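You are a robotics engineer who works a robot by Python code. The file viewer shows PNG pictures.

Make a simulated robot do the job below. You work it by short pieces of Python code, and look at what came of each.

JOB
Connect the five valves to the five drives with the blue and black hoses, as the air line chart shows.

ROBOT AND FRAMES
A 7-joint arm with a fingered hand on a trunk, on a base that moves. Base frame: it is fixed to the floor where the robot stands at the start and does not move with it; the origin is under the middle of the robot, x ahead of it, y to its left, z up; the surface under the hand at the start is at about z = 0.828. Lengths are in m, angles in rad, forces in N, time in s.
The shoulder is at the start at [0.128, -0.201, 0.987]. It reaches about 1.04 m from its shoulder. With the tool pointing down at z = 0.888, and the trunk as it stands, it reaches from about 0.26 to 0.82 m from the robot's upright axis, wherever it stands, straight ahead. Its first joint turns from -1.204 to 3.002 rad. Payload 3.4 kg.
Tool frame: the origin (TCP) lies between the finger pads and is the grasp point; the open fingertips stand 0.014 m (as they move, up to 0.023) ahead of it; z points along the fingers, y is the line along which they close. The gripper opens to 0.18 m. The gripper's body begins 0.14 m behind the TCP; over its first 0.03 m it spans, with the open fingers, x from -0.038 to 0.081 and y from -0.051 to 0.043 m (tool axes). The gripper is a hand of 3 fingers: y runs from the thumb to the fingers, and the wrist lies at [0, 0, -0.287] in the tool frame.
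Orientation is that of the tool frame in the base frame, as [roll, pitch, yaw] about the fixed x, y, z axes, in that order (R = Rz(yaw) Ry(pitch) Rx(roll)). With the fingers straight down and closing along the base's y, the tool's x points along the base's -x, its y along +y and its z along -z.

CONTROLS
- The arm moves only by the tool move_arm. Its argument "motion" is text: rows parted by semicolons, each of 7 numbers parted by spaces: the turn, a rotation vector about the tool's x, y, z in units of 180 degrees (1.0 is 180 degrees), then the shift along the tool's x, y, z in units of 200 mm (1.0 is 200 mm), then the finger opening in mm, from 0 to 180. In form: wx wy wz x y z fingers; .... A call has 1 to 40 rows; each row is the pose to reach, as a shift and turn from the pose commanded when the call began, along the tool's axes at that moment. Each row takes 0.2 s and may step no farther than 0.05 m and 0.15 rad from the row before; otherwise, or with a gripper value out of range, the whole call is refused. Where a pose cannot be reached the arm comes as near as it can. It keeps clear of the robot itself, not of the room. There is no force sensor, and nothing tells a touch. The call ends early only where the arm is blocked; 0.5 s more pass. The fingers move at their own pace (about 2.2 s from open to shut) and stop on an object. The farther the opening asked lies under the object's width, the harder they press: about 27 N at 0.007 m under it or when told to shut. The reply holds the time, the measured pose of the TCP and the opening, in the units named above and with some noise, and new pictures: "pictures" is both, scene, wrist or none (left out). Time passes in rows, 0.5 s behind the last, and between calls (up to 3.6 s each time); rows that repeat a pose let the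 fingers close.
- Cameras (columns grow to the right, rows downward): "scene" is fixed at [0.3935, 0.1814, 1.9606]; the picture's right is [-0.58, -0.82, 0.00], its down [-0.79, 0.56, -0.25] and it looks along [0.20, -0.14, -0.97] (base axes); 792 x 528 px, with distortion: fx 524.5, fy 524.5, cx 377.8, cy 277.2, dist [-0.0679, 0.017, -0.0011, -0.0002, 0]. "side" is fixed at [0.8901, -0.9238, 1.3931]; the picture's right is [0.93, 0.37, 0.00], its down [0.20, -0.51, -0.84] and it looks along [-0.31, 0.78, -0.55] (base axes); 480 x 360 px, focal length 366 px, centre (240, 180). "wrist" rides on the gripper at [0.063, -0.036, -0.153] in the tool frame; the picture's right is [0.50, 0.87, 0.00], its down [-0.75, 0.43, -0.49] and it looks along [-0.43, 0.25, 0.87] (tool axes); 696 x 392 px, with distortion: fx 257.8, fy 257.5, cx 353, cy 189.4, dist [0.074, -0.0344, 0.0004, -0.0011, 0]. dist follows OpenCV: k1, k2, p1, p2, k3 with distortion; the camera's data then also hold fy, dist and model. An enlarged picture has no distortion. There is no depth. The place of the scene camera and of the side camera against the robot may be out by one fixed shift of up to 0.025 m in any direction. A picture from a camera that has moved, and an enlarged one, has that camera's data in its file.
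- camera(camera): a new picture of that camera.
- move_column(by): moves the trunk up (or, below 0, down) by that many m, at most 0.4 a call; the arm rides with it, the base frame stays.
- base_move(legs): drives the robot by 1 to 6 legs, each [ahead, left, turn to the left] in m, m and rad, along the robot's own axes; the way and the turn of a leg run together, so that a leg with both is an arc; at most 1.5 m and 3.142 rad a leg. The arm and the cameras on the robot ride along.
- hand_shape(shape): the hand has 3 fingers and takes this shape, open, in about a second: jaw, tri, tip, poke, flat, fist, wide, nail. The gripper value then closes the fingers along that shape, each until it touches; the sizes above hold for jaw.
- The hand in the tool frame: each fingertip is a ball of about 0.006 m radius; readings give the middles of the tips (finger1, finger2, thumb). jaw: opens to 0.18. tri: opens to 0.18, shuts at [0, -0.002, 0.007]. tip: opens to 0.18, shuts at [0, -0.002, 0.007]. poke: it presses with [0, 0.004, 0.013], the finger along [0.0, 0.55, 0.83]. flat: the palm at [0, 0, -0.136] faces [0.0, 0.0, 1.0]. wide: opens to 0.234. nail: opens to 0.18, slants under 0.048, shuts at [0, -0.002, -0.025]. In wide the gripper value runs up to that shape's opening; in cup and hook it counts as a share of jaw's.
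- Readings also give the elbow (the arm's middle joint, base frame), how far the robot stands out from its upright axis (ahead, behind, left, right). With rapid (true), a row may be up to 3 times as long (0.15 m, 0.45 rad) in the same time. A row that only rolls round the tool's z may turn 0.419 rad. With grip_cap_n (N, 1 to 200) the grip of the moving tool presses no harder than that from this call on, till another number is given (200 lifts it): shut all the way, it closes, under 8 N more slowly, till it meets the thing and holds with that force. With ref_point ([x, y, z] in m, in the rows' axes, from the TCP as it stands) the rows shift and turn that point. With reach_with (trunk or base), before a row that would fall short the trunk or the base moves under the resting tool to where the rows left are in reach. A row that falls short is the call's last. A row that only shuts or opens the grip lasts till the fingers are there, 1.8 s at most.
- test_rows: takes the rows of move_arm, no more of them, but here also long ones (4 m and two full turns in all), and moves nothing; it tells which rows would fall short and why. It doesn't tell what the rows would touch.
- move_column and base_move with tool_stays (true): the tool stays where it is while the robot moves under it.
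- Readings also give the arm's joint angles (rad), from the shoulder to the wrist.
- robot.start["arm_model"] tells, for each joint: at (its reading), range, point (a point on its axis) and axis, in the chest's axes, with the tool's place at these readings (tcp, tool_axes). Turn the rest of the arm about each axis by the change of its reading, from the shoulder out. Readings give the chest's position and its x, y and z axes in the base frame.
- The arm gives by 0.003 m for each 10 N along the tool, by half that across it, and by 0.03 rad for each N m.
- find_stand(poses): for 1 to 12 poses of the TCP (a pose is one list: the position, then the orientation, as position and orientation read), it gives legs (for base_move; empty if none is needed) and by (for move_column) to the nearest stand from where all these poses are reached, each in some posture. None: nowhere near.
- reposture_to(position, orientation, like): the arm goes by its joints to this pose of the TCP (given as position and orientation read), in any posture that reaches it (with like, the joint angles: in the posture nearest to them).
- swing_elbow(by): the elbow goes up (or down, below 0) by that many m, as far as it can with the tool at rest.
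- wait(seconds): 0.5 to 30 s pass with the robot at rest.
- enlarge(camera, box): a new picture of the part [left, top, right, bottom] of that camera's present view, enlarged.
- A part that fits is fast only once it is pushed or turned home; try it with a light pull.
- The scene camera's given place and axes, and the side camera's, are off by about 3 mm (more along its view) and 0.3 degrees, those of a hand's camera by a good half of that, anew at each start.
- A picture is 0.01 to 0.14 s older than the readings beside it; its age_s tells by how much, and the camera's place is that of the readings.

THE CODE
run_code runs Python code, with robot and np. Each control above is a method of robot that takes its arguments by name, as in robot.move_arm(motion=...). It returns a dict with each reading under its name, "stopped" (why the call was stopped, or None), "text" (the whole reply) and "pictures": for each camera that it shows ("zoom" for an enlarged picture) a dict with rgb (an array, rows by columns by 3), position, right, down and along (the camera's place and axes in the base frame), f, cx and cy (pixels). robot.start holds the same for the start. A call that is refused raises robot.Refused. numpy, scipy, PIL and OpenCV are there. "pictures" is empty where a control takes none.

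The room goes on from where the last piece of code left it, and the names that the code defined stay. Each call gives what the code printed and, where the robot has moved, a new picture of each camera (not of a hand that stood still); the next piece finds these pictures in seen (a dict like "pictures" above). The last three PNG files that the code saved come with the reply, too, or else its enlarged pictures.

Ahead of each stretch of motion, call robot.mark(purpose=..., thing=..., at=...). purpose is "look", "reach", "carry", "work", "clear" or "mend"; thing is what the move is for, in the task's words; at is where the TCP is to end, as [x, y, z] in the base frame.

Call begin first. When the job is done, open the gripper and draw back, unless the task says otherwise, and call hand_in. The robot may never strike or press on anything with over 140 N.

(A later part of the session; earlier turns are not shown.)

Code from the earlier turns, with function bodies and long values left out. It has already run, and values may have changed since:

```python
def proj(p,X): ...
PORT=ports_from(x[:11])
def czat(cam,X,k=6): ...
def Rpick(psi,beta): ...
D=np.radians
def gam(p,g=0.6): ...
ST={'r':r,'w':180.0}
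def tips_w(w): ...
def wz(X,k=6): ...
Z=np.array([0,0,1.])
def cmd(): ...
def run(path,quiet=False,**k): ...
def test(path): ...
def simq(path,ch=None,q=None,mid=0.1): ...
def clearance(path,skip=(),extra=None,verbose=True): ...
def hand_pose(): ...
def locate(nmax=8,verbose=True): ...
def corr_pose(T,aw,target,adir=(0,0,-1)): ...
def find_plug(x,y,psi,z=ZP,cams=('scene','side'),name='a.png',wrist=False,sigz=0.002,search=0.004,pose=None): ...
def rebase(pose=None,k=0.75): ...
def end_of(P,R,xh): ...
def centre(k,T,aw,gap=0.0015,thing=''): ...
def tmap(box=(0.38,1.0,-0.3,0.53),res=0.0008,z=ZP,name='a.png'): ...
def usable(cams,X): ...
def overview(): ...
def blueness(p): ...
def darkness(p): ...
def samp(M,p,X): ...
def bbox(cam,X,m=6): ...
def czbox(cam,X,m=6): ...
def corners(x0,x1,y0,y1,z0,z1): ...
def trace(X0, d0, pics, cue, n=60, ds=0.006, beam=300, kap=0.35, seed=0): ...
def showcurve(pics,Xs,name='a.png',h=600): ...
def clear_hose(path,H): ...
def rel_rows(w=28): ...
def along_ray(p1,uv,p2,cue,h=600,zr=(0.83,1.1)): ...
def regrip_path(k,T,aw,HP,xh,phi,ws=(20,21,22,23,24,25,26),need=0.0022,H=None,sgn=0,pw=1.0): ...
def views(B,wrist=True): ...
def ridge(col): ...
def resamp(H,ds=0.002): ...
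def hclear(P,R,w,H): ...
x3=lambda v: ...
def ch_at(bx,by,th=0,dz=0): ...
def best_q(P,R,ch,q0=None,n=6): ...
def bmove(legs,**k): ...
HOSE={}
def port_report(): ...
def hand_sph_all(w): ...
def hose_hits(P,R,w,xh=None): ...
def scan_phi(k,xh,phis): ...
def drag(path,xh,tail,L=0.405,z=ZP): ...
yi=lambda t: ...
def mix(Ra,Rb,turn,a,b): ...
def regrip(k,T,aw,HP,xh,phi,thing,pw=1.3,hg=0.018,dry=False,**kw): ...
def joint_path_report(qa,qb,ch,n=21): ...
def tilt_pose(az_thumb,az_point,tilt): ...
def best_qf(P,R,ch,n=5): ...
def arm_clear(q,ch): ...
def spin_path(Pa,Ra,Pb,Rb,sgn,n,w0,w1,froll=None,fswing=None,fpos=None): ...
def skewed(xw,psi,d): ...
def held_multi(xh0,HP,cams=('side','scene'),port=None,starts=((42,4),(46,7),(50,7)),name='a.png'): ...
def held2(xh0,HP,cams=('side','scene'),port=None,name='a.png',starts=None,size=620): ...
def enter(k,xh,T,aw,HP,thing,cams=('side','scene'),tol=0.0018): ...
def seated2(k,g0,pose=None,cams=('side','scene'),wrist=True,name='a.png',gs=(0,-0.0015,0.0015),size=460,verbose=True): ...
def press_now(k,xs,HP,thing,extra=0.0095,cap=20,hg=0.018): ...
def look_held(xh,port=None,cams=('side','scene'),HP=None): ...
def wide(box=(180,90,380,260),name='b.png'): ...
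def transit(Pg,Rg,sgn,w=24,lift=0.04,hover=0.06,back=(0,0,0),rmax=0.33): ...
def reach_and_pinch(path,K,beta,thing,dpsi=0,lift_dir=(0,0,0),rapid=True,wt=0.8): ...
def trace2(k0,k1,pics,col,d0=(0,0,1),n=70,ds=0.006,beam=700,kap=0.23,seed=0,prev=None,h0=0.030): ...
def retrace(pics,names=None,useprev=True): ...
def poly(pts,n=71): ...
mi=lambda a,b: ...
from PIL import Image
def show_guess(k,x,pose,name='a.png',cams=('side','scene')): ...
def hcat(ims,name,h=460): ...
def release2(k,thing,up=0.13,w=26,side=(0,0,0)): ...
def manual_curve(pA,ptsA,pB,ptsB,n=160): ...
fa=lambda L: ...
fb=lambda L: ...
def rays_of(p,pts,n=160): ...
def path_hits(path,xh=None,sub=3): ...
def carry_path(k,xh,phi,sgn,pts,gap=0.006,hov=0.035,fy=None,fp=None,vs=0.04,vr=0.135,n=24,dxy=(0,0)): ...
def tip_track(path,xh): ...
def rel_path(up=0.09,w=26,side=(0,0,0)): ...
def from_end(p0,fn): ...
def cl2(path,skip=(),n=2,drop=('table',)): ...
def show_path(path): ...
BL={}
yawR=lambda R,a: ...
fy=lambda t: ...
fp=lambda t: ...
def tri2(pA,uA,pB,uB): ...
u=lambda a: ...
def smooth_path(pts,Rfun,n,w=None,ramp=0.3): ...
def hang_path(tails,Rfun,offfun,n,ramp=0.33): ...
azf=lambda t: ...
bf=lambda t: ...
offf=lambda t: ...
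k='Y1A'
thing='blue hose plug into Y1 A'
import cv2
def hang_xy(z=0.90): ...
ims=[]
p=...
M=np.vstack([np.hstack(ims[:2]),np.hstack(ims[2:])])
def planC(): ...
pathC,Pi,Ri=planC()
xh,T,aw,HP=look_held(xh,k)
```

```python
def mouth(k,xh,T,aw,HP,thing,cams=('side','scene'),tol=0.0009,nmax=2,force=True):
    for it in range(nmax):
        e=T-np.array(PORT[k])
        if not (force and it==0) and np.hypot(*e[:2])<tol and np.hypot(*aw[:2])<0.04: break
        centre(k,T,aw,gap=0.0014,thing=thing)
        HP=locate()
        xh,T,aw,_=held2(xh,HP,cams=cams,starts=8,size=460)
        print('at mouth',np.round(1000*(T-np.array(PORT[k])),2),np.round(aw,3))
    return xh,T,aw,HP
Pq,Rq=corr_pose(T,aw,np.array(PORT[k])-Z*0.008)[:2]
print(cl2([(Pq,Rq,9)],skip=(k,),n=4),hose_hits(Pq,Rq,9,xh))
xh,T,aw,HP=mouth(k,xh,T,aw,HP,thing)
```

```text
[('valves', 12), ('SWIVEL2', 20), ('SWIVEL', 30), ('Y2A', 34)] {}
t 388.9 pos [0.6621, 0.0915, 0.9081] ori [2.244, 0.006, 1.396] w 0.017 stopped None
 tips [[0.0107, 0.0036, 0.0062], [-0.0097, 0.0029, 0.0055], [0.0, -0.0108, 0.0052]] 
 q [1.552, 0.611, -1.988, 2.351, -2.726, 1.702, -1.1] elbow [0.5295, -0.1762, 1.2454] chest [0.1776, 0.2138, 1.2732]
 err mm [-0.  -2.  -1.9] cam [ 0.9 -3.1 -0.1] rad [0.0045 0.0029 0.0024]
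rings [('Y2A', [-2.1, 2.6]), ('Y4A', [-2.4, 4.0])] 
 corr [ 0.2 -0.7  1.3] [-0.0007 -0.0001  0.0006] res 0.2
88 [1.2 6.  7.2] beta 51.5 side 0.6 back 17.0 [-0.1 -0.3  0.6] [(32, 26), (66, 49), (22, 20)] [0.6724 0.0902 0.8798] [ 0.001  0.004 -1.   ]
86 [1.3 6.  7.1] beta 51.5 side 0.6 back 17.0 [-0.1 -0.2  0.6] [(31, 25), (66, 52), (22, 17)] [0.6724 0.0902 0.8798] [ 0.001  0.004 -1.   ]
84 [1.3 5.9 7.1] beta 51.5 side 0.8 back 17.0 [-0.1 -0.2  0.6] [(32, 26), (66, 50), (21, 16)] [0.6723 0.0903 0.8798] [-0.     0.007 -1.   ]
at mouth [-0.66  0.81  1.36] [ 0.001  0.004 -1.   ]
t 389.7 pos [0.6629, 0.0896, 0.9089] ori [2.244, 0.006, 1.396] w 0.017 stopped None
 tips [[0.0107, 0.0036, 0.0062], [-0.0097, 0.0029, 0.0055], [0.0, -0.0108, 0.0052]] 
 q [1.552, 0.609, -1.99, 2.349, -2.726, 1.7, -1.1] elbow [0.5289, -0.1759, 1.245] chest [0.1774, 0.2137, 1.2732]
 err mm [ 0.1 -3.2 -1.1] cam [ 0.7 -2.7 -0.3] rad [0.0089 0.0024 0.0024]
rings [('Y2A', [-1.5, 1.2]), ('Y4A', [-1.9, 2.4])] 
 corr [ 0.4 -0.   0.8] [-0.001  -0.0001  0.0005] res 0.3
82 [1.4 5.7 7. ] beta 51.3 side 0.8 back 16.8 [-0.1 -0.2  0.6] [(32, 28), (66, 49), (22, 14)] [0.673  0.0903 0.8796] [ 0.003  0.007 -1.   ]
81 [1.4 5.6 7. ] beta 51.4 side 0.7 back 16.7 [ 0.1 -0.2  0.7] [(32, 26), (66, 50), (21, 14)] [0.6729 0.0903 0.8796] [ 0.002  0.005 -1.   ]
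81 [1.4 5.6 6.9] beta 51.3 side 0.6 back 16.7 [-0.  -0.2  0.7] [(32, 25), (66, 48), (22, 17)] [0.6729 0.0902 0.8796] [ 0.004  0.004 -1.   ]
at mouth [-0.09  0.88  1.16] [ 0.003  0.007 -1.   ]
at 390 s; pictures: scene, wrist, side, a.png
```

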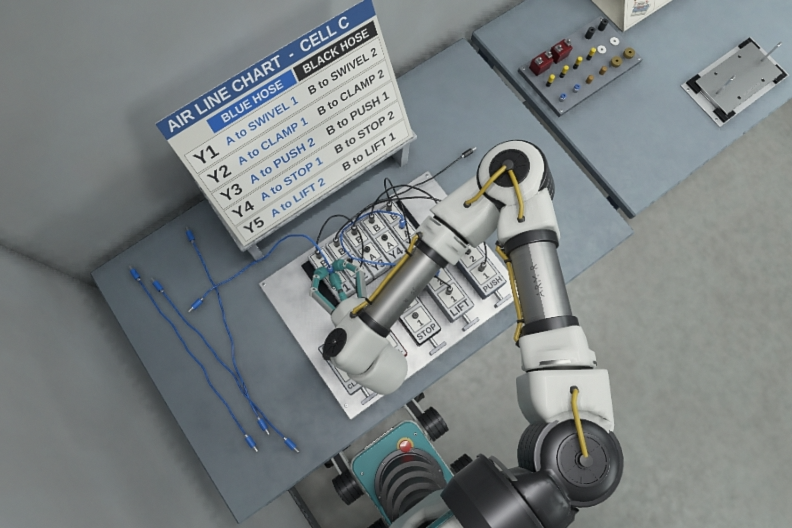

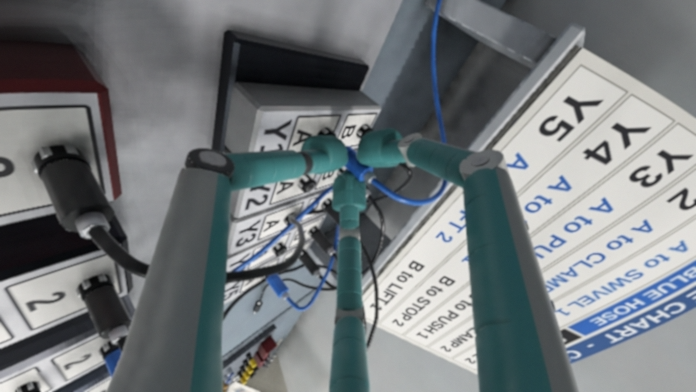

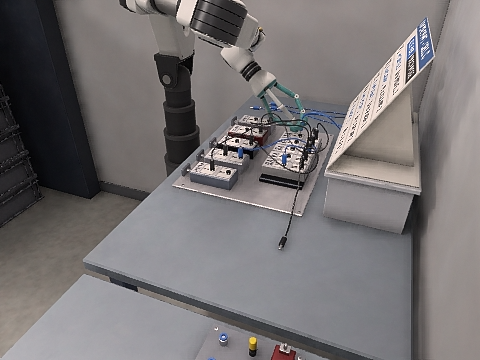

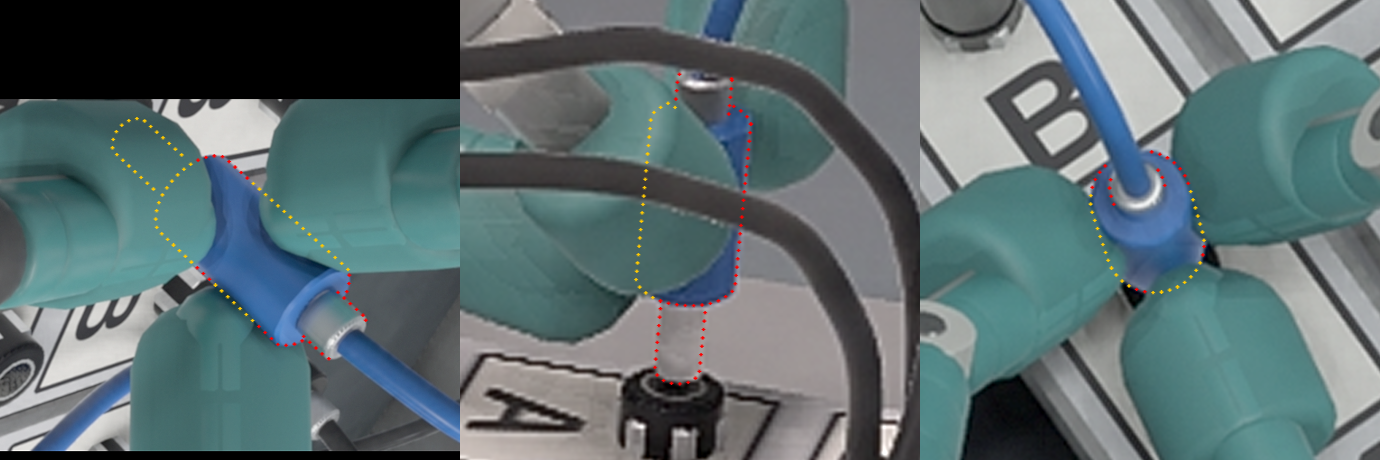

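```python
def start_in(k,xh,T,aw,HP,thing,cams=('side','scene'),depth=0.0028,bias=(0,0)):
    Pc,Rc=cmd()[:2]; e=T-np.array(PORT[k])+np.r_[bias,0]
    P1=Pc-np.r_[e[:2],0.0004]; P2=Pc-np.r_[e[:2],e[2]+depth]
    robot.mark(purpose='work',thing=thing,at=list(map(float,P2)))
    run([(P1,Rc,ST['w']),((P1+P2)/2,Rc,ST['w']),(P2,Rc,ST['w'])])
    HP=locate()
    xh,T,aw,_=held2(xh,HP,cams=cams,starts=8,size=460,port=k)
    print('started',np.round(1000*(T-np.array(PORT[k])),2),np.round(aw,3))
    return xh,T,aw,HP
xh,T,aw,HP=start_in(k,xh,T,aw,HP,thing,bias=(0.0004,0))
```

```text
t 390.9 pos [0.6615, 0.0899, 0.9065] ori [2.244, 0.006, 1.396] w 0.017 stopped None
 tips [[0.0107, 0.0036, 0.0062], [-0.0096, 0.0036, 0.0063], [0.0, -0.0108, 0.0052]] 
 q [1.545, 0.613, -1.997, 2.347, -2.738, 1.698, -1.096] elbow [0.5262, -0.1775, 1.2451] chest [0.1773, 0.2137, 1.2733]
 err mm [-1.  -2.   0.4] cam [-0.1 -3.8  1.3] rad [0.0089 0.0024 0.0024]
rings [('Y2A', [0.0, -0.4]), ('Y4A', [-0.3, -0.7])] 
 corr [ 0.4 -0.  -0.3] [-0.     -0.0001  0.0011] res 0.3
83 [1.1 6.3 7.3] beta 51.8 side 3.0 back 16.9 [-0.4 -0.4  1. ] [(34, 27), (50, 41), (22, 20)] [0.6724 0.0901 0.8762] [ 0.002  0.046 -0.999]
81 [1.2 6.2 7.2] beta 51.8 side 2.9 back 16.8 [-0.4 -0.4  1. ] [(34, 28), (50, 40), (23, 19)] [0.6723 0.0901 0.8762] [ 0.001  0.046 -0.999]
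76 [1.1 6.3 7.2] beta 51.9 side 3.0 back 16.9 [-0.4 -0.4  1. ] [(34, 26), (50, 40), (21, 17)] [0.6723 0.0901 0.8762] [ 0.     0.047 -0.999]
started [-0.69  0.7  -2.23] [ 0.002  0.046 -0.999]
at 391 s; pictures: scene, wrist, side, a.png
```

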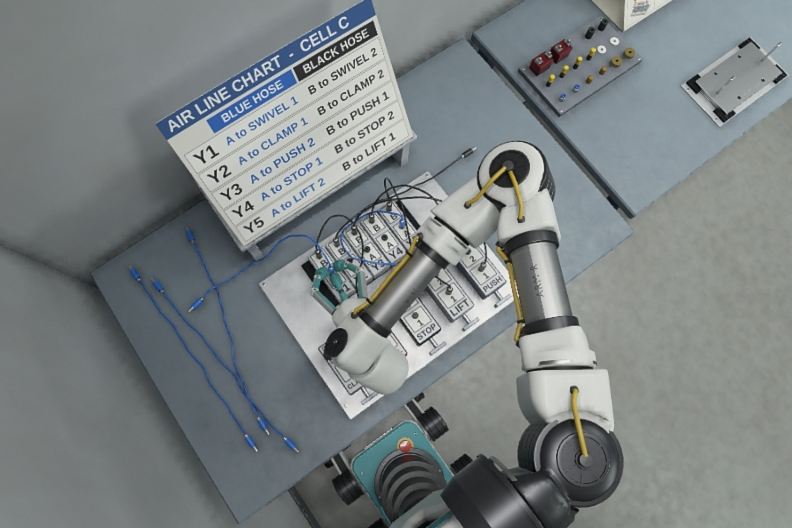

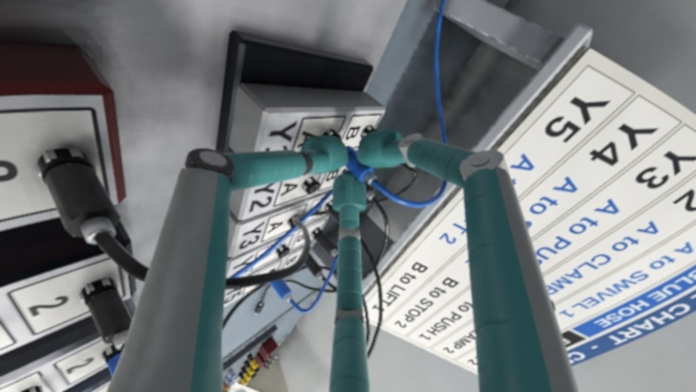

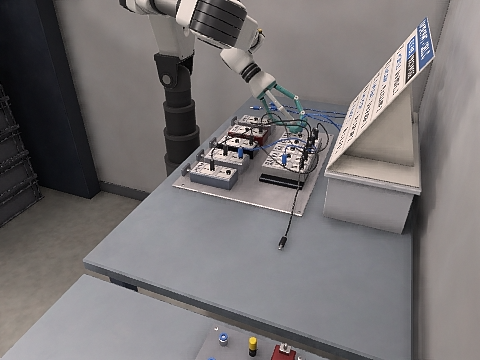

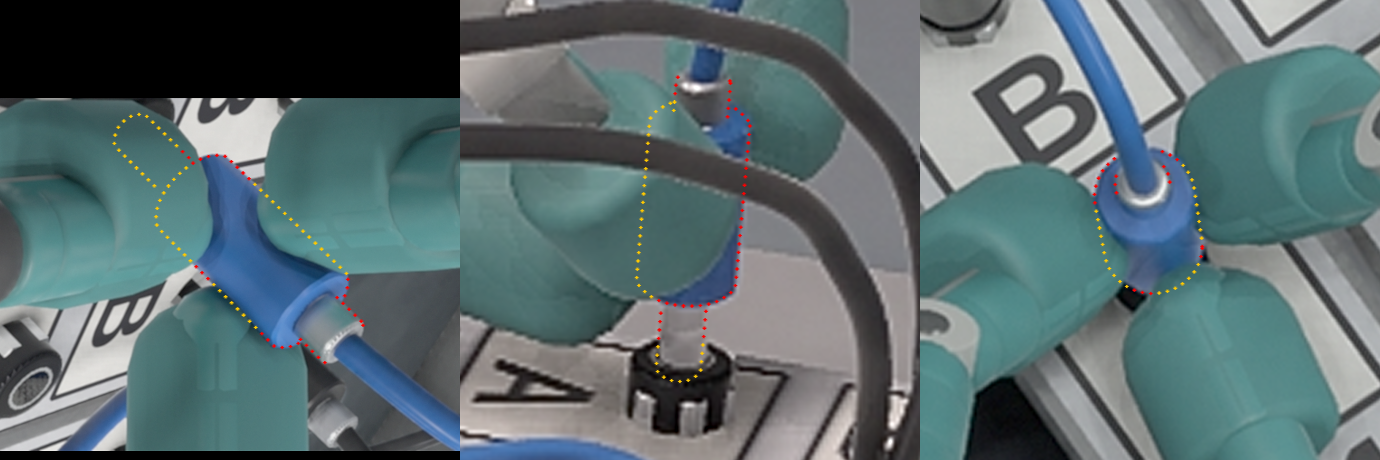

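```python
print(ST['free_off'])
def push_on(k,xh,T,aw,HP,thing,cams=('side','scene'),to=0.0078,kl=0.018):
    Pc,Rc=cmd()[:2]; ST['free_off']=(HP[0]-Pc,HP[1]@Rc.T)
    d=(T[2]-PORT[k][2])+to; lat=np.clip(aw[:2]*kl,-0.001,0.001)
    n=int(np.ceil(d/0.002))
    path=[(Pc+np.r_[lat*min(1,2*(i+1)/n),-d*(i+1)/n],Rc,ST['w']) for i in range(n)]
    robot.mark(purpose='work',thing=thing,at=list(map(float,path[-1][0])))
    run(path)
    HP=locate()
    xh,T,aw,_=held2(xh,HP,cams=cams,starts=8,size=460,port=k,name='b.png')
    print('after push',np.round(1000*(T-np.array(PORT[k])),2),np.round(aw,3))
    return xh,T,aw,HP
xh,T,aw,HP=push_on(k,xh,T,aw,HP,thing)
```

```text
(array([-0.0002,  0.0012,  0.0011]), array([[ 0.9999, -0.0109,  0.0036],
       [ 0.0109,  0.9999, -0.0001],
       [-0.0036,  0.0001,  1.    ]]))
t 392.0 pos [0.6629, 0.0891, 0.8992] ori [2.24, 0.007, 1.395] w 0.0178 stopped None
 tips [[0.009, 0.0065, 0.0051], [-0.0105, 0.0035, 0.0047], [0.0, -0.0108, 0.0052]] 
 q [1.532, 0.604, -2.002, 2.335, -2.751, 1.696, -1.093] elbow [0.5301, -0.1778, 1.2412] chest [0.177, 0.2138, 1.2733]
 err mm [ 0.3 -3.7 -1.3] cam [ 0.6 -3.1 -0. ] rad [ 0.0072 -0.0014  0.0015]
rings [('Y2A', [-0.6, 0.3]), ('Y4A', [-0.9, 1.1])] 
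 corr [0.1 0.1 0.3] [-0.0007 -0.      0.0002] res 0.2
41 [0.5 6.4 7.3] beta 51.9 side 1.7 back 16.9 [ 0.1  0.9 -0.3] [(34, 22), (46, 18), (21, 15)] [0.6731 0.0893 0.871 ] [ 0.     0.022 -1.   ]
41 [0.5 6.3 7.4] beta 56.9 side 4.1 back 17.1 [0.3 0.5 0.1] [(31, 18), (42, 19), (25, 17)] [0.6708 0.0912 0.8705] [-0.078  0.079 -0.994]
40 [0.6 6.3 7.2] beta 53.5 side 2.8 back 16.7 [0.3 0.1 0.1] [(34, 18), (42, 24), (22, 11)] [0.6721 0.0903 0.8706] [-0.024  0.046 -0.999]
after push [ 0.07 -0.05 -7.4 ] [ 0.     0.022 -1.   ]
at 392 s; pictures: scene, wrist, side, b.png
```

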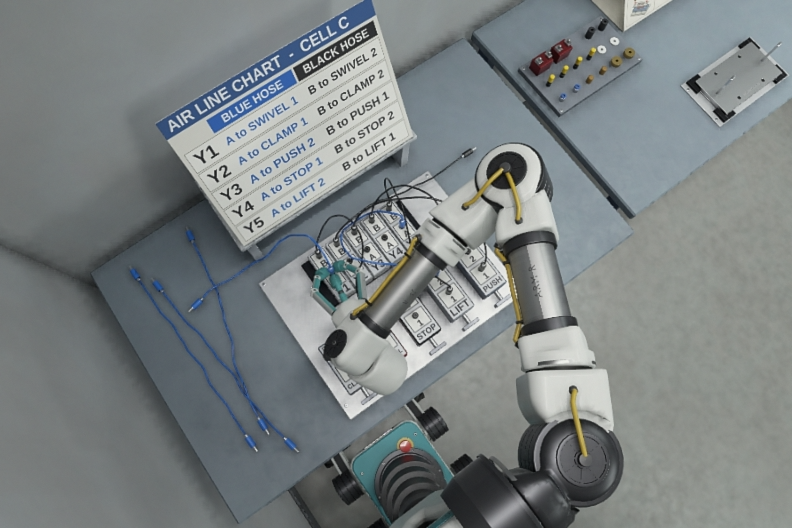

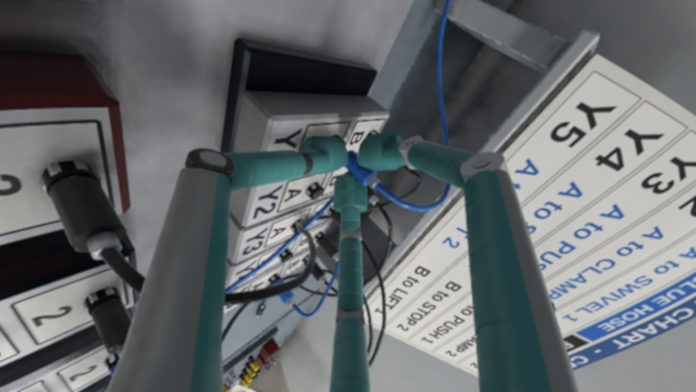

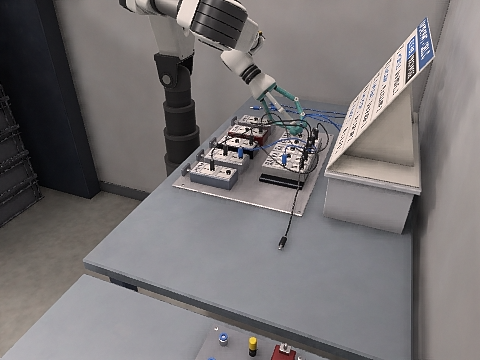

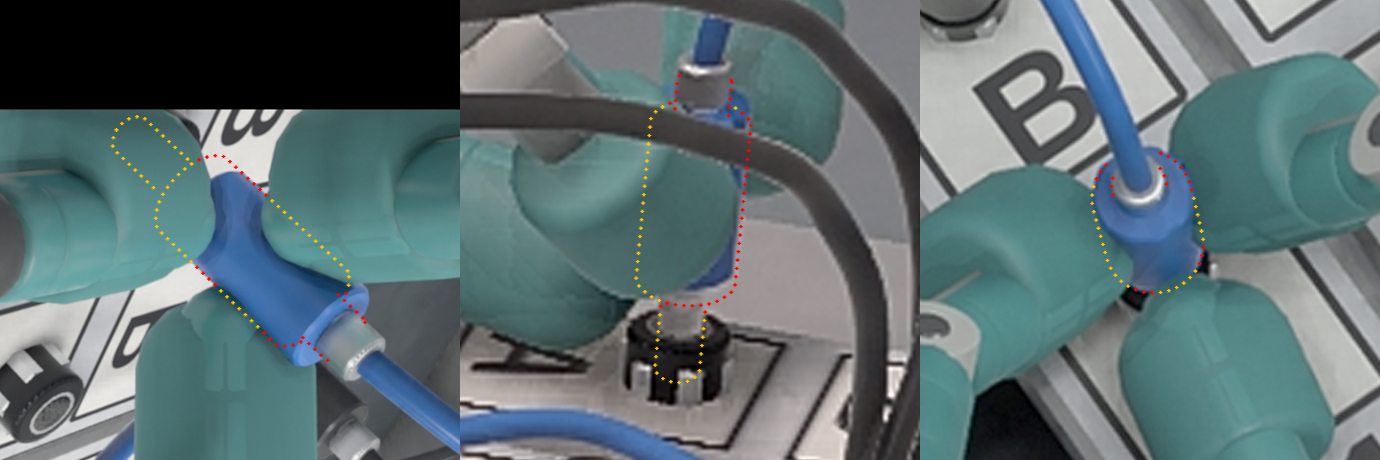

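```python
x0=xh.copy(); x0[5]=0.0138; x0[1]=0.0068; x0[2]=0.0068; x0[3]=D(51)
xh,T,aw,_=held2(x0,HP,cams=('side','scene'),starts=12,size=460,port=k,name='b.png')
print(np.round(1000*(T-np.array(PORT[k])),2),np.round(aw,3))
```

```text
80 [0.7 6.5 6.6] beta 52.2 side 2.1 back 13.6 [ 0.  -0.2  0.6] [(41, 32), (46, 35), (23, 20)] [0.6725 0.0897 0.8741] [-0.005  0.029 -1.   ]
80 [0.7 6.5 6.6] beta 52.3 side 2.1 back 13.6 [ 0.1 -0.2  0.6] [(40, 32), (47, 35), (23, 20)] [0.6725 0.0897 0.874 ] [-0.006  0.03  -1.   ]
79 [0.7 6.5 6.6] beta 52.4 side 2.1 back 13.6 [ 0.1 -0.2  0.6] [(40, 32), (47, 35), (23, 19)] [0.6725 0.0897 0.874 ] [-0.008  0.03  -1.   ]
[-0.53  0.33 -4.38] [-0.005  0.029 -1.   ]
at 392 s; pictures: b.png
```

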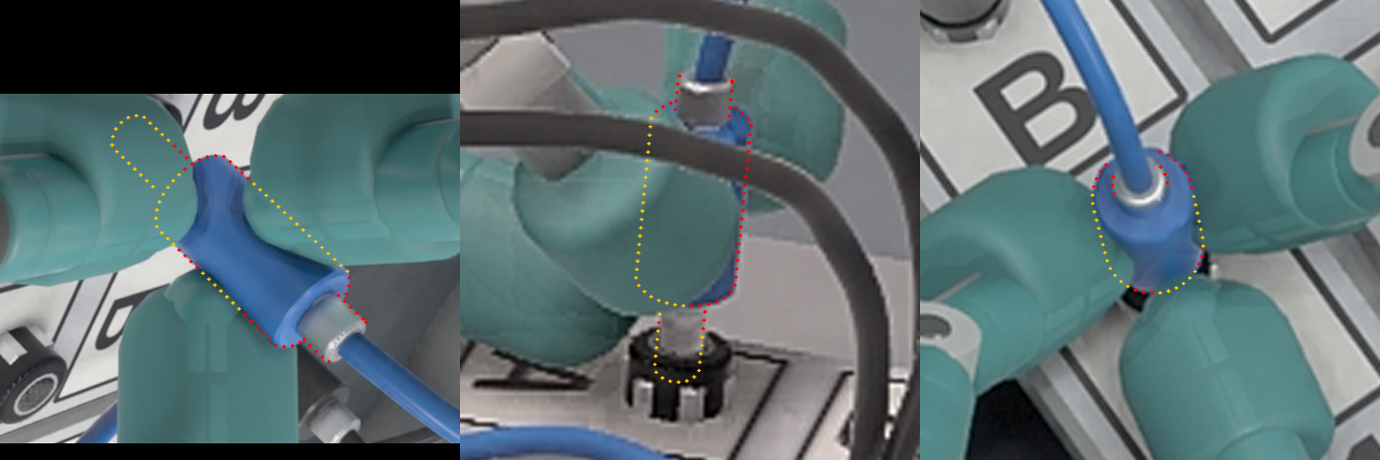

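```python
regrip(k,T,aw,HP,xh,D(176),thing,hg=0.016,dry=True)
HP2,xs=regrip(k,T,aw,HP,xh,D(176),thing,hg=0.016,cams=('side','scene'))
print(HP2,xs)
```

```text
w 23 plug clear [1.6 1.8 2.2 2.7 3.2 3.9 4.5 5.1]
clear mm: [('valves', np.float64(6.0), 0), ('SWIVEL2', np.float64(15.4), 0), ('Y2B', np.float64(22.9), 7), ('SWIVEL', np.float64(26.7), 0), ('Y1B', np.float64(27.1), 7)]
8 rows: every row is in reach

[{}, {}, {}, {}]
w 23 plug clear [1.6 1.8 2.2 2.7 3.2 3.9 4.5 5.1]
clear mm: [('valves', np.float64(6.0), 0), ('SWIVEL2', np.float64(15.4), 0), ('Y2B', np.float64(22.9), 7), ('SWIVEL', np.float64(26.7), 0), ('Y1B', np.float64(27.1), 7)]
8 rows: every row is in reach

[{}, {}, {}, {}]
t 394.2 pos [0.6737, 0.0898, 0.9104] ori [3.137, 0.005, 1.498] w 0.024 stopped None
 tips [[0.015, 0.0092, 0.0069], [-0.0161, 0.0086, 0.0074], [0.0003, -0.0176, 0.0075]] 
 q [1.644, 0.723, -1.829, 1.709, -1.576, 1.342, -2.079] elbow [0.5076, -0.2095, 1.2822] chest [0.1779, 0.2131, 1.2732]
 err mm [0.7 0.4 0.5] cam [-0.2  0.6 -1.5] rad [-0.0053 -0.0042 -0.003 ]
rings [('Y2A', [-1.5, -0.0]), ('Y3A', [-1.6, -0.1]), ('SWIVEL1', [-1.8, 0.1]), ('Y4A', [-1.6, -0.4]), ('STOP1', [-2.2, -0.4])] 
 corr [ 1.5 -0.1 -0.1] [ 0.0019 -0.0017  0.0011] res 0.7
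off target [ 1.9083 -0.0642 -0.3193]
Y1A gap mm 8.6 tilt [-0.075  0.04 ] off [0.3 0.2] ['side', 'scene'] [(31, 26), (25, 10), (60, 52)] others [(80, np.float64(8.6)), (78, np.float64(8.6)), (78, np.float64(8.6)), (36, np.float64(8.9))]
(array([0.675 , 0.0893, 0.9095]), array([[ 0.0716,  0.9974,  0.0059],
       [ 0.9974, -0.0716, -0.0034],
       [-0.0029,  0.0062, -1.    ]])) [ 0.0086 -0.0754  0.0403  0.0003  0.0002]
at 394 s; pictures: scene, wrist, side, a.png
```

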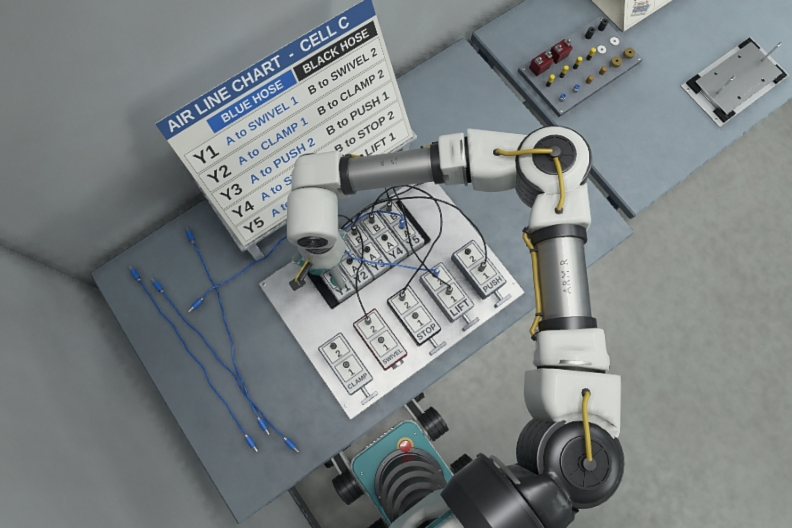

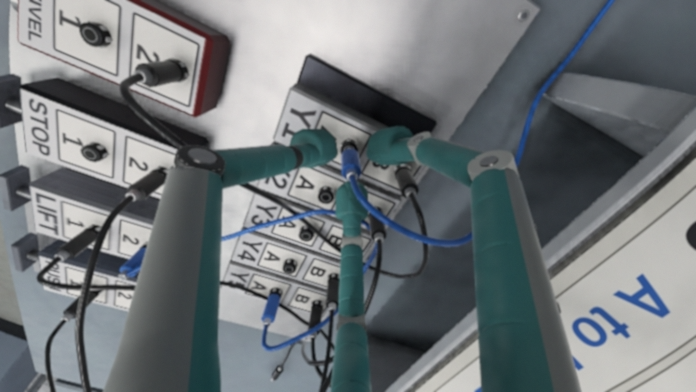

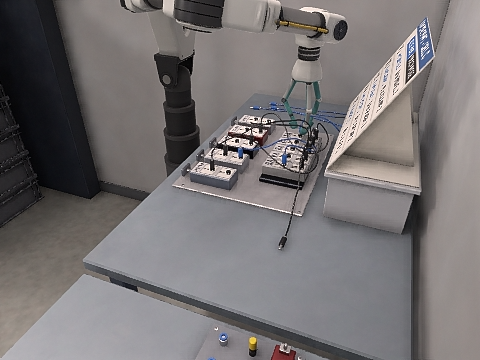

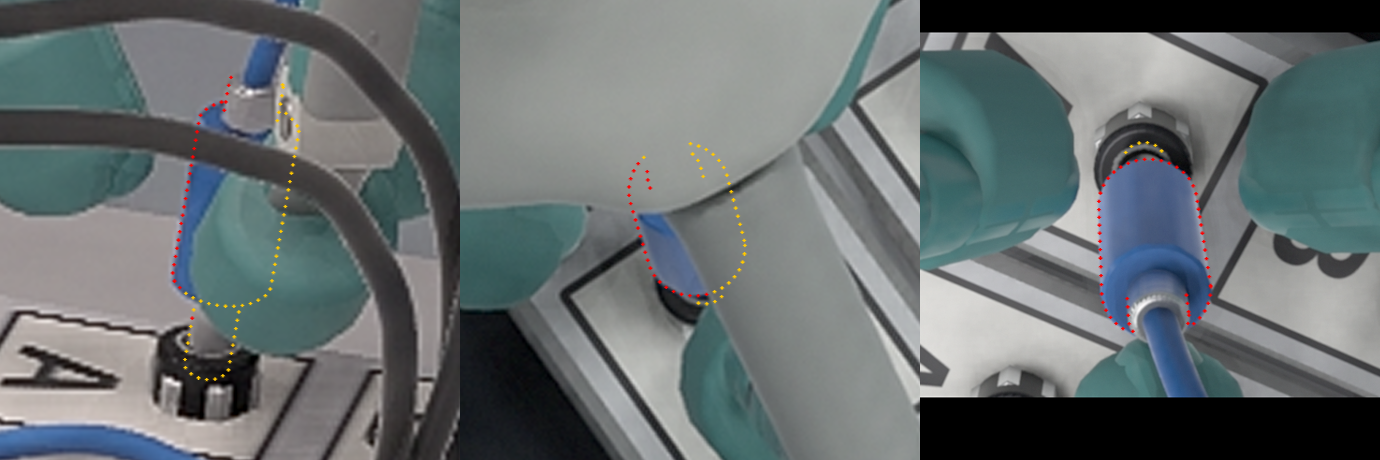

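```python
HP=press_now(k,xs,HP2,thing,hg=0.016)
xs,im=seated2(k,0.001,pose=HP,cams=('side',))
Kt=find_plug(0.80,0.368,D(98),cams=('scene',),name='b.png',sigz=0.0002,search=0.004); print(Kt)
```

```text
t 396.5 pos [0.6714, 0.0899, 0.8964] ori [3.138, -0.004, 1.496] w 0.0134 stopped None
 tips [[0.0065, 0.0042, 0.0045], [-0.0096, 0.0057, 0.0059], [-0.0002, -0.007, 0.0039]] 
 q [1.637, 0.719, -1.857, 1.702, -1.576, 1.311, -2.08] elbow [0.5073, -0.2114, 1.2762] chest [0.1762, 0.2121, 1.2733]
 err mm [-0.7  0.5  5. ] cam [0.3 0.1 5.8] rad [ 0.0037 -0.0039 -0.0031]
rings [('Y2A', [-0.1, 0.7]), ('Y3A', [-0.3, 0.8]), ('SWIVEL1', [0.8, 1.1]), ('Y4A', [-0.4, 0.9]), ('STOP1', [0.4, 1.3])] 
 corr [-0.1 -0.3  0.7] [0.0009 0.0007 0.0023] res 0.4
arm gave mm [-0.0134  0.1891  5.9695] went down 12.131521090877339
Y1A gap mm 0.5 tilt [-0.045  0.029] off [-0.  -0.1] ['side'] [(10, 7), (25, 24)] others [(30, np.float64(0.5)), (29, np.float64(0.4)), (29, np.float64(0.8)), (28, np.float64(0.5))]
plug [0.8008 0.3679 0.8265] psi 101.4 pitch -0.0 [(100, 86)]
[ 0.8008  0.3679  0.8265  1.7689 -0.0004]
at 397 s; pictures: scene, wrist, side, a.png, b.png
```

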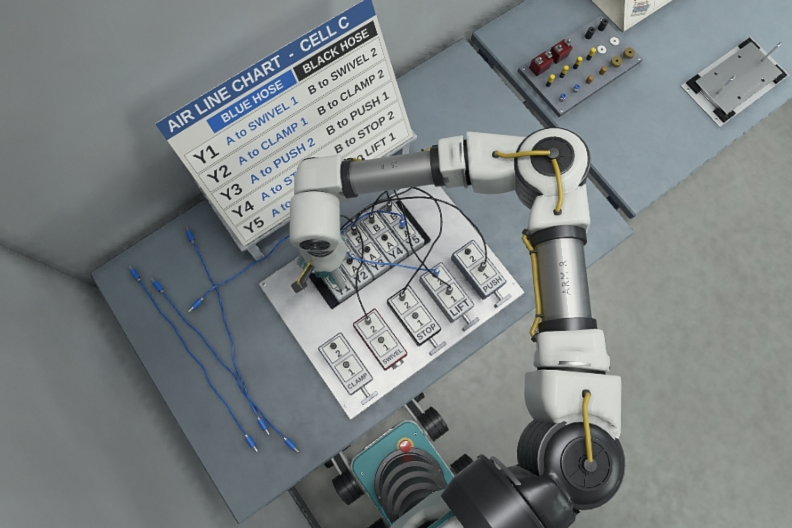

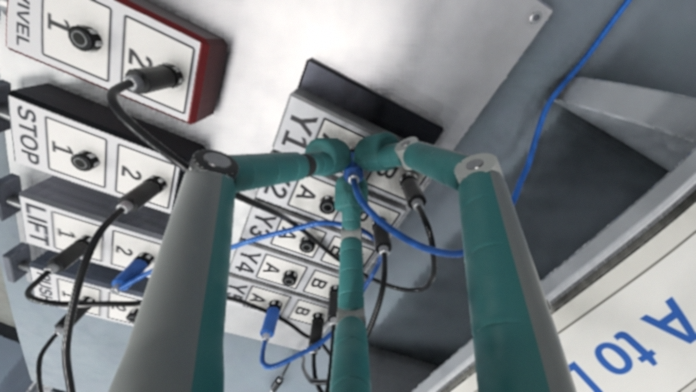

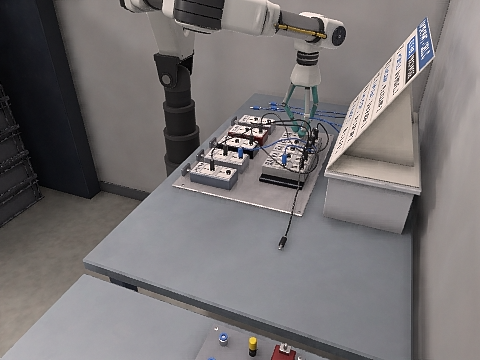

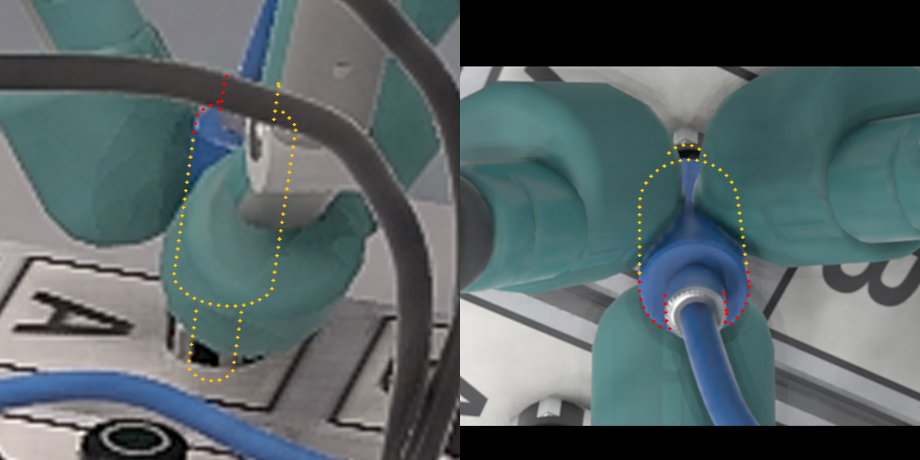

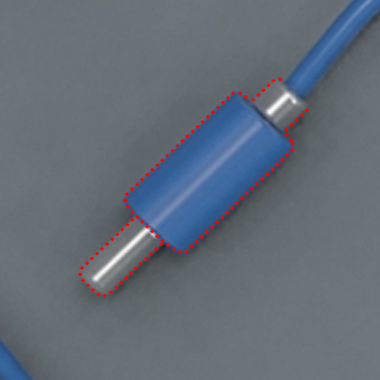

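```python
K=Kt; beta=D(48); az=D(50); Rn=Rpick(az,beta); wn=40
f2=np.array(tips_w(wn))[1]
def nudge_poses(x):
    st=np.array([x[0],x[1],0.8265])+u(x[3])*0.0175
    t0=st+u(x[3]+np.pi/2)*0.0165; t0[2]=0.82+0.0063+0.0018
    P0=t0-Rn@f2; return P0,P0+u(D(-9))*0.038
Pn0,Pn1=nudge_poses(K)
ex={'P':x3(K),'Q':[0.887,0.421,D(6)],'R':x3(BL['Rfar'])}
clearance([(Pn0,Rn,wn)],extra=ex); clearance([(Pn1,Rn,wn)],extra=ex)
p0=rel_path(0.10,w=25,side=(-0.012,0.004,0))
p1=from_end(p0,lambda:transit(Pn0,Rn,+1,w=wn,lift=0.035,hover=0.05))
HOSE['p']=poly(np.array([(0.673,0.089,0.91),(0.685,0.088,0.945),(0.72,0.092,0.96),(0.755,0.11,0.94),(0.78,0.15,0.88),(0.80,0.22,0.83),(0.81,0.30,0.826),(0.804,0.35,0.8265)]))
show_path(p0+p1); path_hits(p0+p1); clearance(p1,extra=ex); test(p0+p1+[(Pn0,Rn,wn),(Pn1,Rn,wn)])
Qs=simq(p0+p1); print(np.round(Qs[-1],2))
```

```text
clear mm: [('P', np.float64(1.8), 0), ('table', np.float64(2.1), 0), ('chart', np.float64(38.7), 0), ('stand', np.float64(44.2), 0), ('Q', np.float64(58.0), 0)]
clear mm: [('P', np.float64(-3.6), 0), ('table', np.float64(2.1), 0), ('stand', np.float64(26.0), 0), ('chart', np.float64(29.1), 0), ('Q', np.float64(38.1), 0)]
roll 2.2 steps [0.0394 0.2734 0.0868]
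0 [0.672 0.089 0.896] az 176 tilt 0 25
1 [0.672 0.089 0.905] az 176 tilt 0 25
2 [0.671 0.09  0.935] az 176 tilt 0 25
3 [0.667 0.091 0.966] az 176 tilt 0 25
4 [0.66  0.093 0.997] az 176 tilt 0 25
5 [0.666 0.105 1.012] az 171 tilt 2 26.5
6 [0.678 0.13  1.013] az 159 tilt 6 28.0
7 [0.694 0.162 1.008] az 144 tilt 11 29.5
8 [0.71  0.194 1.   ] az 128 tilt 16 31.0
9 [0.726 0.225 0.988] az 113 tilt 21 32.5
10 [0.742 0.257 0.974] az 96 tilt 26 34.0
11 [0.758 0.289 0.958] az 80 tilt 31 35.5
12 [0.773 0.321 0.941] az 66 tilt 36 37.0
13 [0.787 0.349 0.924] az 55 tilt 40 38.5
14 [0.794 0.362 0.911] az 50 tilt 42 40.0
15 [0.794 0.362 0.891] az 50 tilt 42 40.0
16 [0.794 0.362 0.871] az 50 tilt 42 40.0
17 [0.794 0.362 0.861] az 50 tilt 42 40
hose hits: []
clear mm: [('P', np.float64(13.0), 12), ('table', np.float64(21.5), 12), ('chart', np.float64(34.7), 7), ('stand', np.float64(40.0), 7), ('board', np.float64(74.1), 12)]
20 rows: every row is in reach

[ 1.26  0.41 -1.57  1.47 -2.08  0.7   0.33  0.    0.54 -0.11  1.15]
at 397 s; pictures: scene, wrist, side
```

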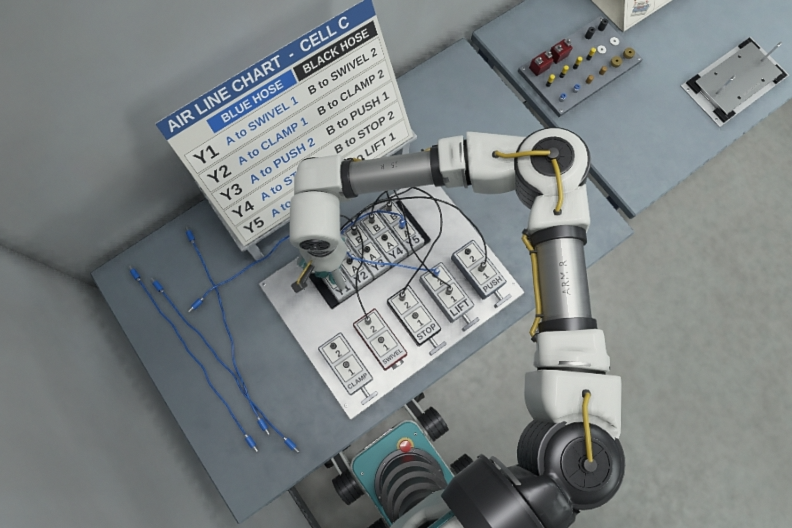

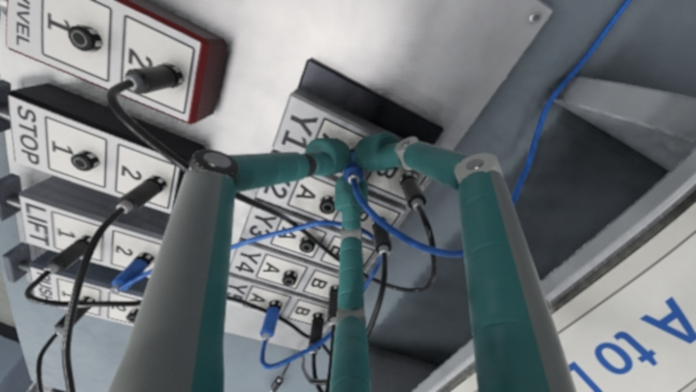

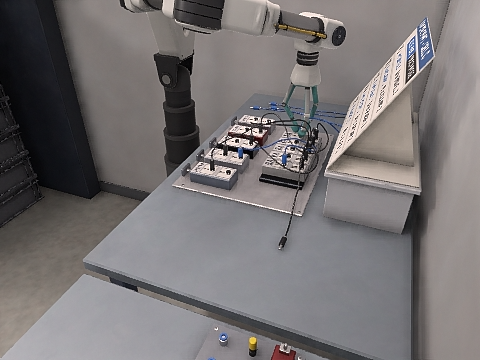

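```python
wn=50; f2=np.array(tips_w(wn))[1]
Pn0,Pn1=nudge_poses(K)
print(Pn0+np.array(tips_w(wn))@Rn.T)
clearance([(Pn0,Rn,wn)],extra=ex); clearance([(Pn1,Rn,wn)],extra=ex)
p1=from_end(p0,lambda:transit(Pn0,Rn,+1,w=wn,lift=0.035,hover=0.05))
clearance(p1,extra=ex)
robot.mark(purpose='clear',thing='blue hose plug in Y1 A',at=list(map(float,p0[-1][0])))
run(p0,grip_cap_n=5)
xs,im=seated2('Y1A',0.0005,cams=('side',),wrist=True)
```

```text
[[0.8224 0.3473 0.8281]
 [0.7812 0.3818 0.8281]
 [0.824  0.391  0.8592]]
clear mm: [('table', np.float64(2.1), 0), ('P', np.float64(5.6), 0), ('chart', np.float64(36.5), 0), ('stand', np.float64(44.0), 0), ('Q', np.float64(54.2), 0)]
clear mm: [('P', np.float64(-2.9), 0), ('table', np.float64(2.1), 0), ('stand', np.float64(24.0), 0), ('chart', np.float64(26.6), 0), ('Q', np.float64(37.6), 0)]
roll 2.2 steps [0.0394 0.2734 0.0868]
clear mm: [('P', np.float64(17.4), 12), ('table', np.float64(21.5), 12), ('chart', np.float64(30.1), 7), ('stand', np.float64(37.8), 8), ('Q', np.float64(74.5), 12)]
t 398.1 pos [0.6567, 0.0926, 0.9967] ori [3.141, -0.003, 1.5] w 0.0251 stopped None
 tips [[0.0165, 0.0096, 0.0072], [-0.0161, 0.009, 0.0067], [0.0002, -0.0178, 0.0075]] 
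 q [1.766, 0.754, -1.768, 1.782, -1.466, 1.466, -2.053] elbow [0.4952, -0.2246, 1.319] chest [0.1786, 0.2121, 1.2735]
 err mm [-3.4 -0.8 -0. ] cam [-3.8  0.3  0.2] rad [ 0.003  -0.0008  0.0009]
Y1A gap mm 0.1 tilt [-0.031  0.09 ] off [0.2 0.1] ['side'] [(53, 40), (28, 10)] others [(41, np.float64(0.1)), (40, np.float64(-1.5)), (40, np.float64(-1.0)), (39, np.float64(1.3))]
at 398 s; pictures: scene, wrist, side, a.png
```

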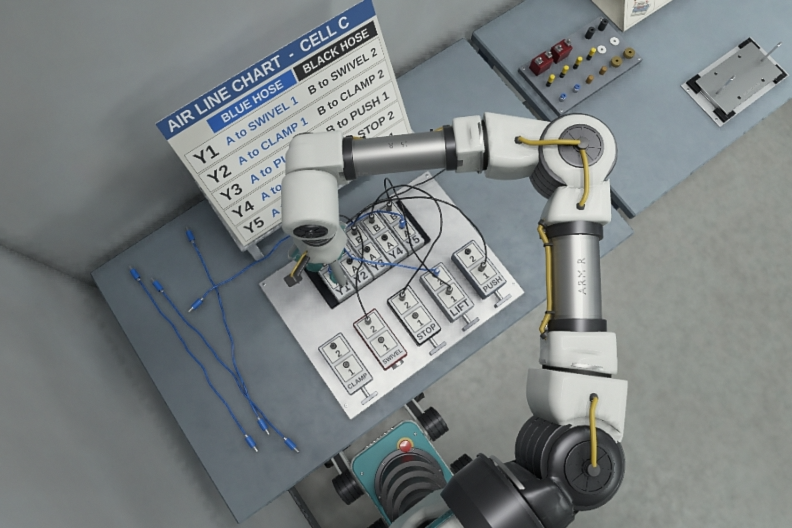

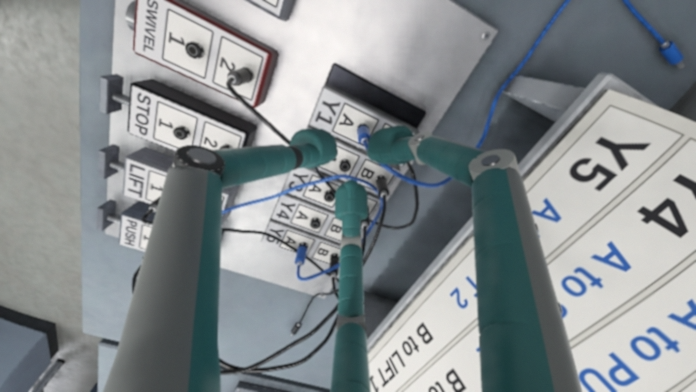

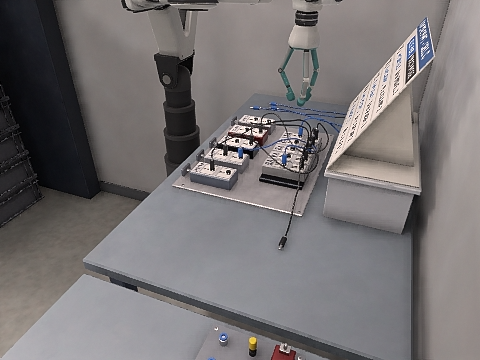

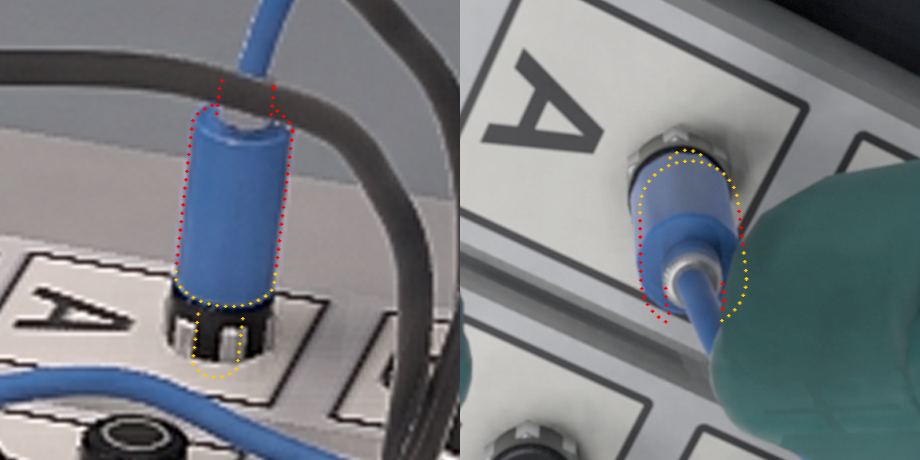

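```python
robot.mark(purpose='mend',thing='turn the free end of the blue Y1 A hose away from the chart',at=list(map(float,p1[-1][0])))
run(p1,rapid=True)
xw=find_plug(K[0],K[1],K[3],cams=(),wrist=True,sigz=0.0001,search=0.004,name='c.png'); print(xw, hand_pose()[0]-cmd()[0])
```

```text
t 401.2 pos [0.7964, 0.3606, 0.8609] ori [-2.412, 0.001, -0.701] w 0.0498 stopped None
 tips [[0.0269, 0.0157, 0.0071], [-0.0262, 0.0161, 0.0069], [0.0002, -0.0308, 0.0071]] 
 q [1.34, 0.408, -1.669, 1.487, -2.063, 0.663, 0.405] elbow [0.5504, -0.1064, 1.1752] chest [0.1783, 0.2137, 1.2718]
 err mm [-2.1 -0.1 -2. ] cam [-0.7  0.8 -1. ] rad [-0.002   0.003  -0.0029]
plug [0.8005 0.3666 0.8266] psi 101.5 pitch -0.0 [(89, 84)]
[ 0.8005  0.3666  0.8266  1.7712 -0.0003] [-0.0015  0.0002 -0.0016]
at 401 s; pictures: scene, wrist, side, c.png
```

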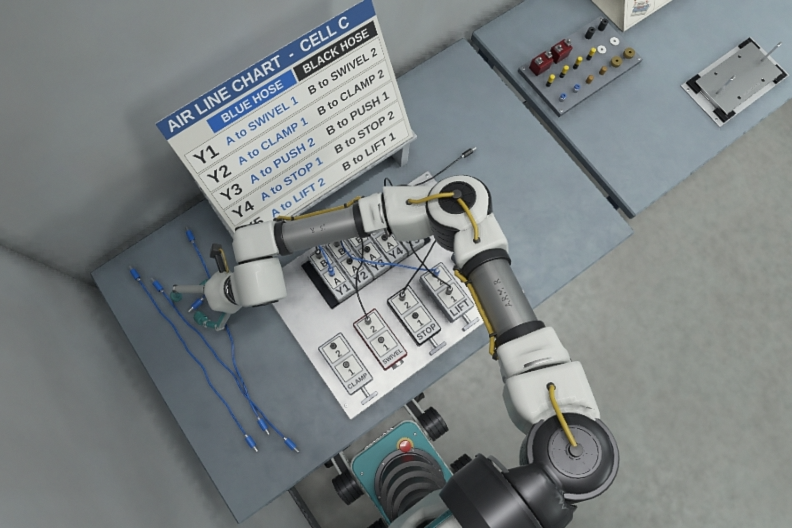

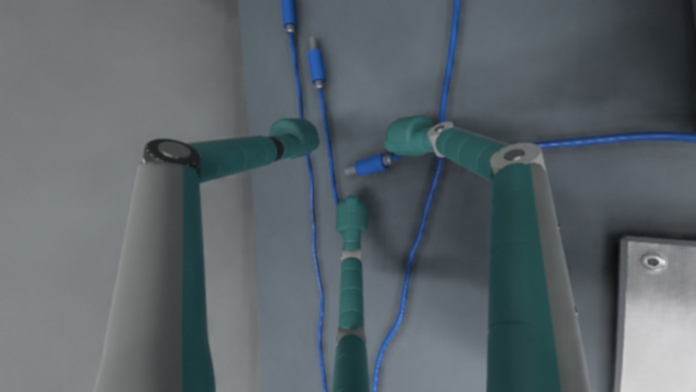

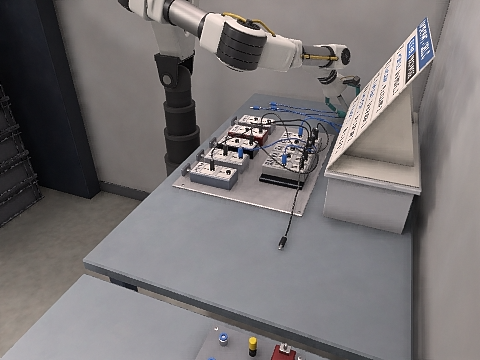

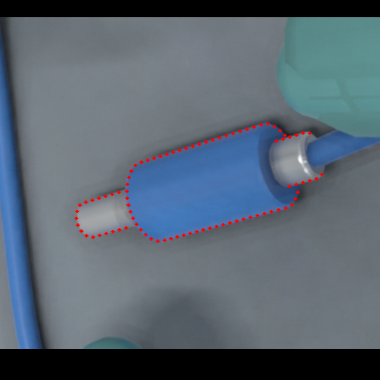

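```python
rebase(k=0.85)
Pn0,Pn1=nudge_poses(xw)
path=[(Pn0+Z*0.008,Rn,wn),(Pn0,Rn,wn)]+[(Pn0+(Pn1-Pn0)*t,Rn,wn) for t in (0.17,0.38,0.6,0.82,1.0)]+[(Pn1-u(D(-9))*0.004+Z*0.001,Rn,wn),(Pn1-u(D(-9))*0.009+Z*0.008,Rn,wn)]
run(path)
p=wz(np.array([0.818,0.365,0.8265]),k=4) if False else None
xw2=find_plug(0.819,0.365,D(66),cams=(),wrist=True,sigz=0.0001,search=0.012,name='c.png'); print(xw2)
```

```text
t 403.4 pos [0.8354, 0.3637, 0.8522] ori [-2.406, 0.002, -0.698] w 0.0501 stopped None
 tips [[0.0269, 0.0157, 0.0071], [-0.0262, 0.0161, 0.0069], [0.0002, -0.0308, 0.0071]] 
 q [1.33, 0.361, -1.674, 1.325, -1.934, 0.597, 0.237] elbow [0.556, -0.0871, 1.1714] chest [0.18, 0.2148, 1.2704]
 err mm [ 0.8 -0.3  0.7] cam [ 0.8 -0.2  0.5] rad [ 0.0032 -0.0001  0.0001]
plug [0.8302 0.3614 0.8265] psi 72.2 pitch 0.0 [(90, 14)]
[0.8302 0.3614 0.8265 1.2604 0.    ]
at 403 s; pictures: scene, wrist, side, c.png
```

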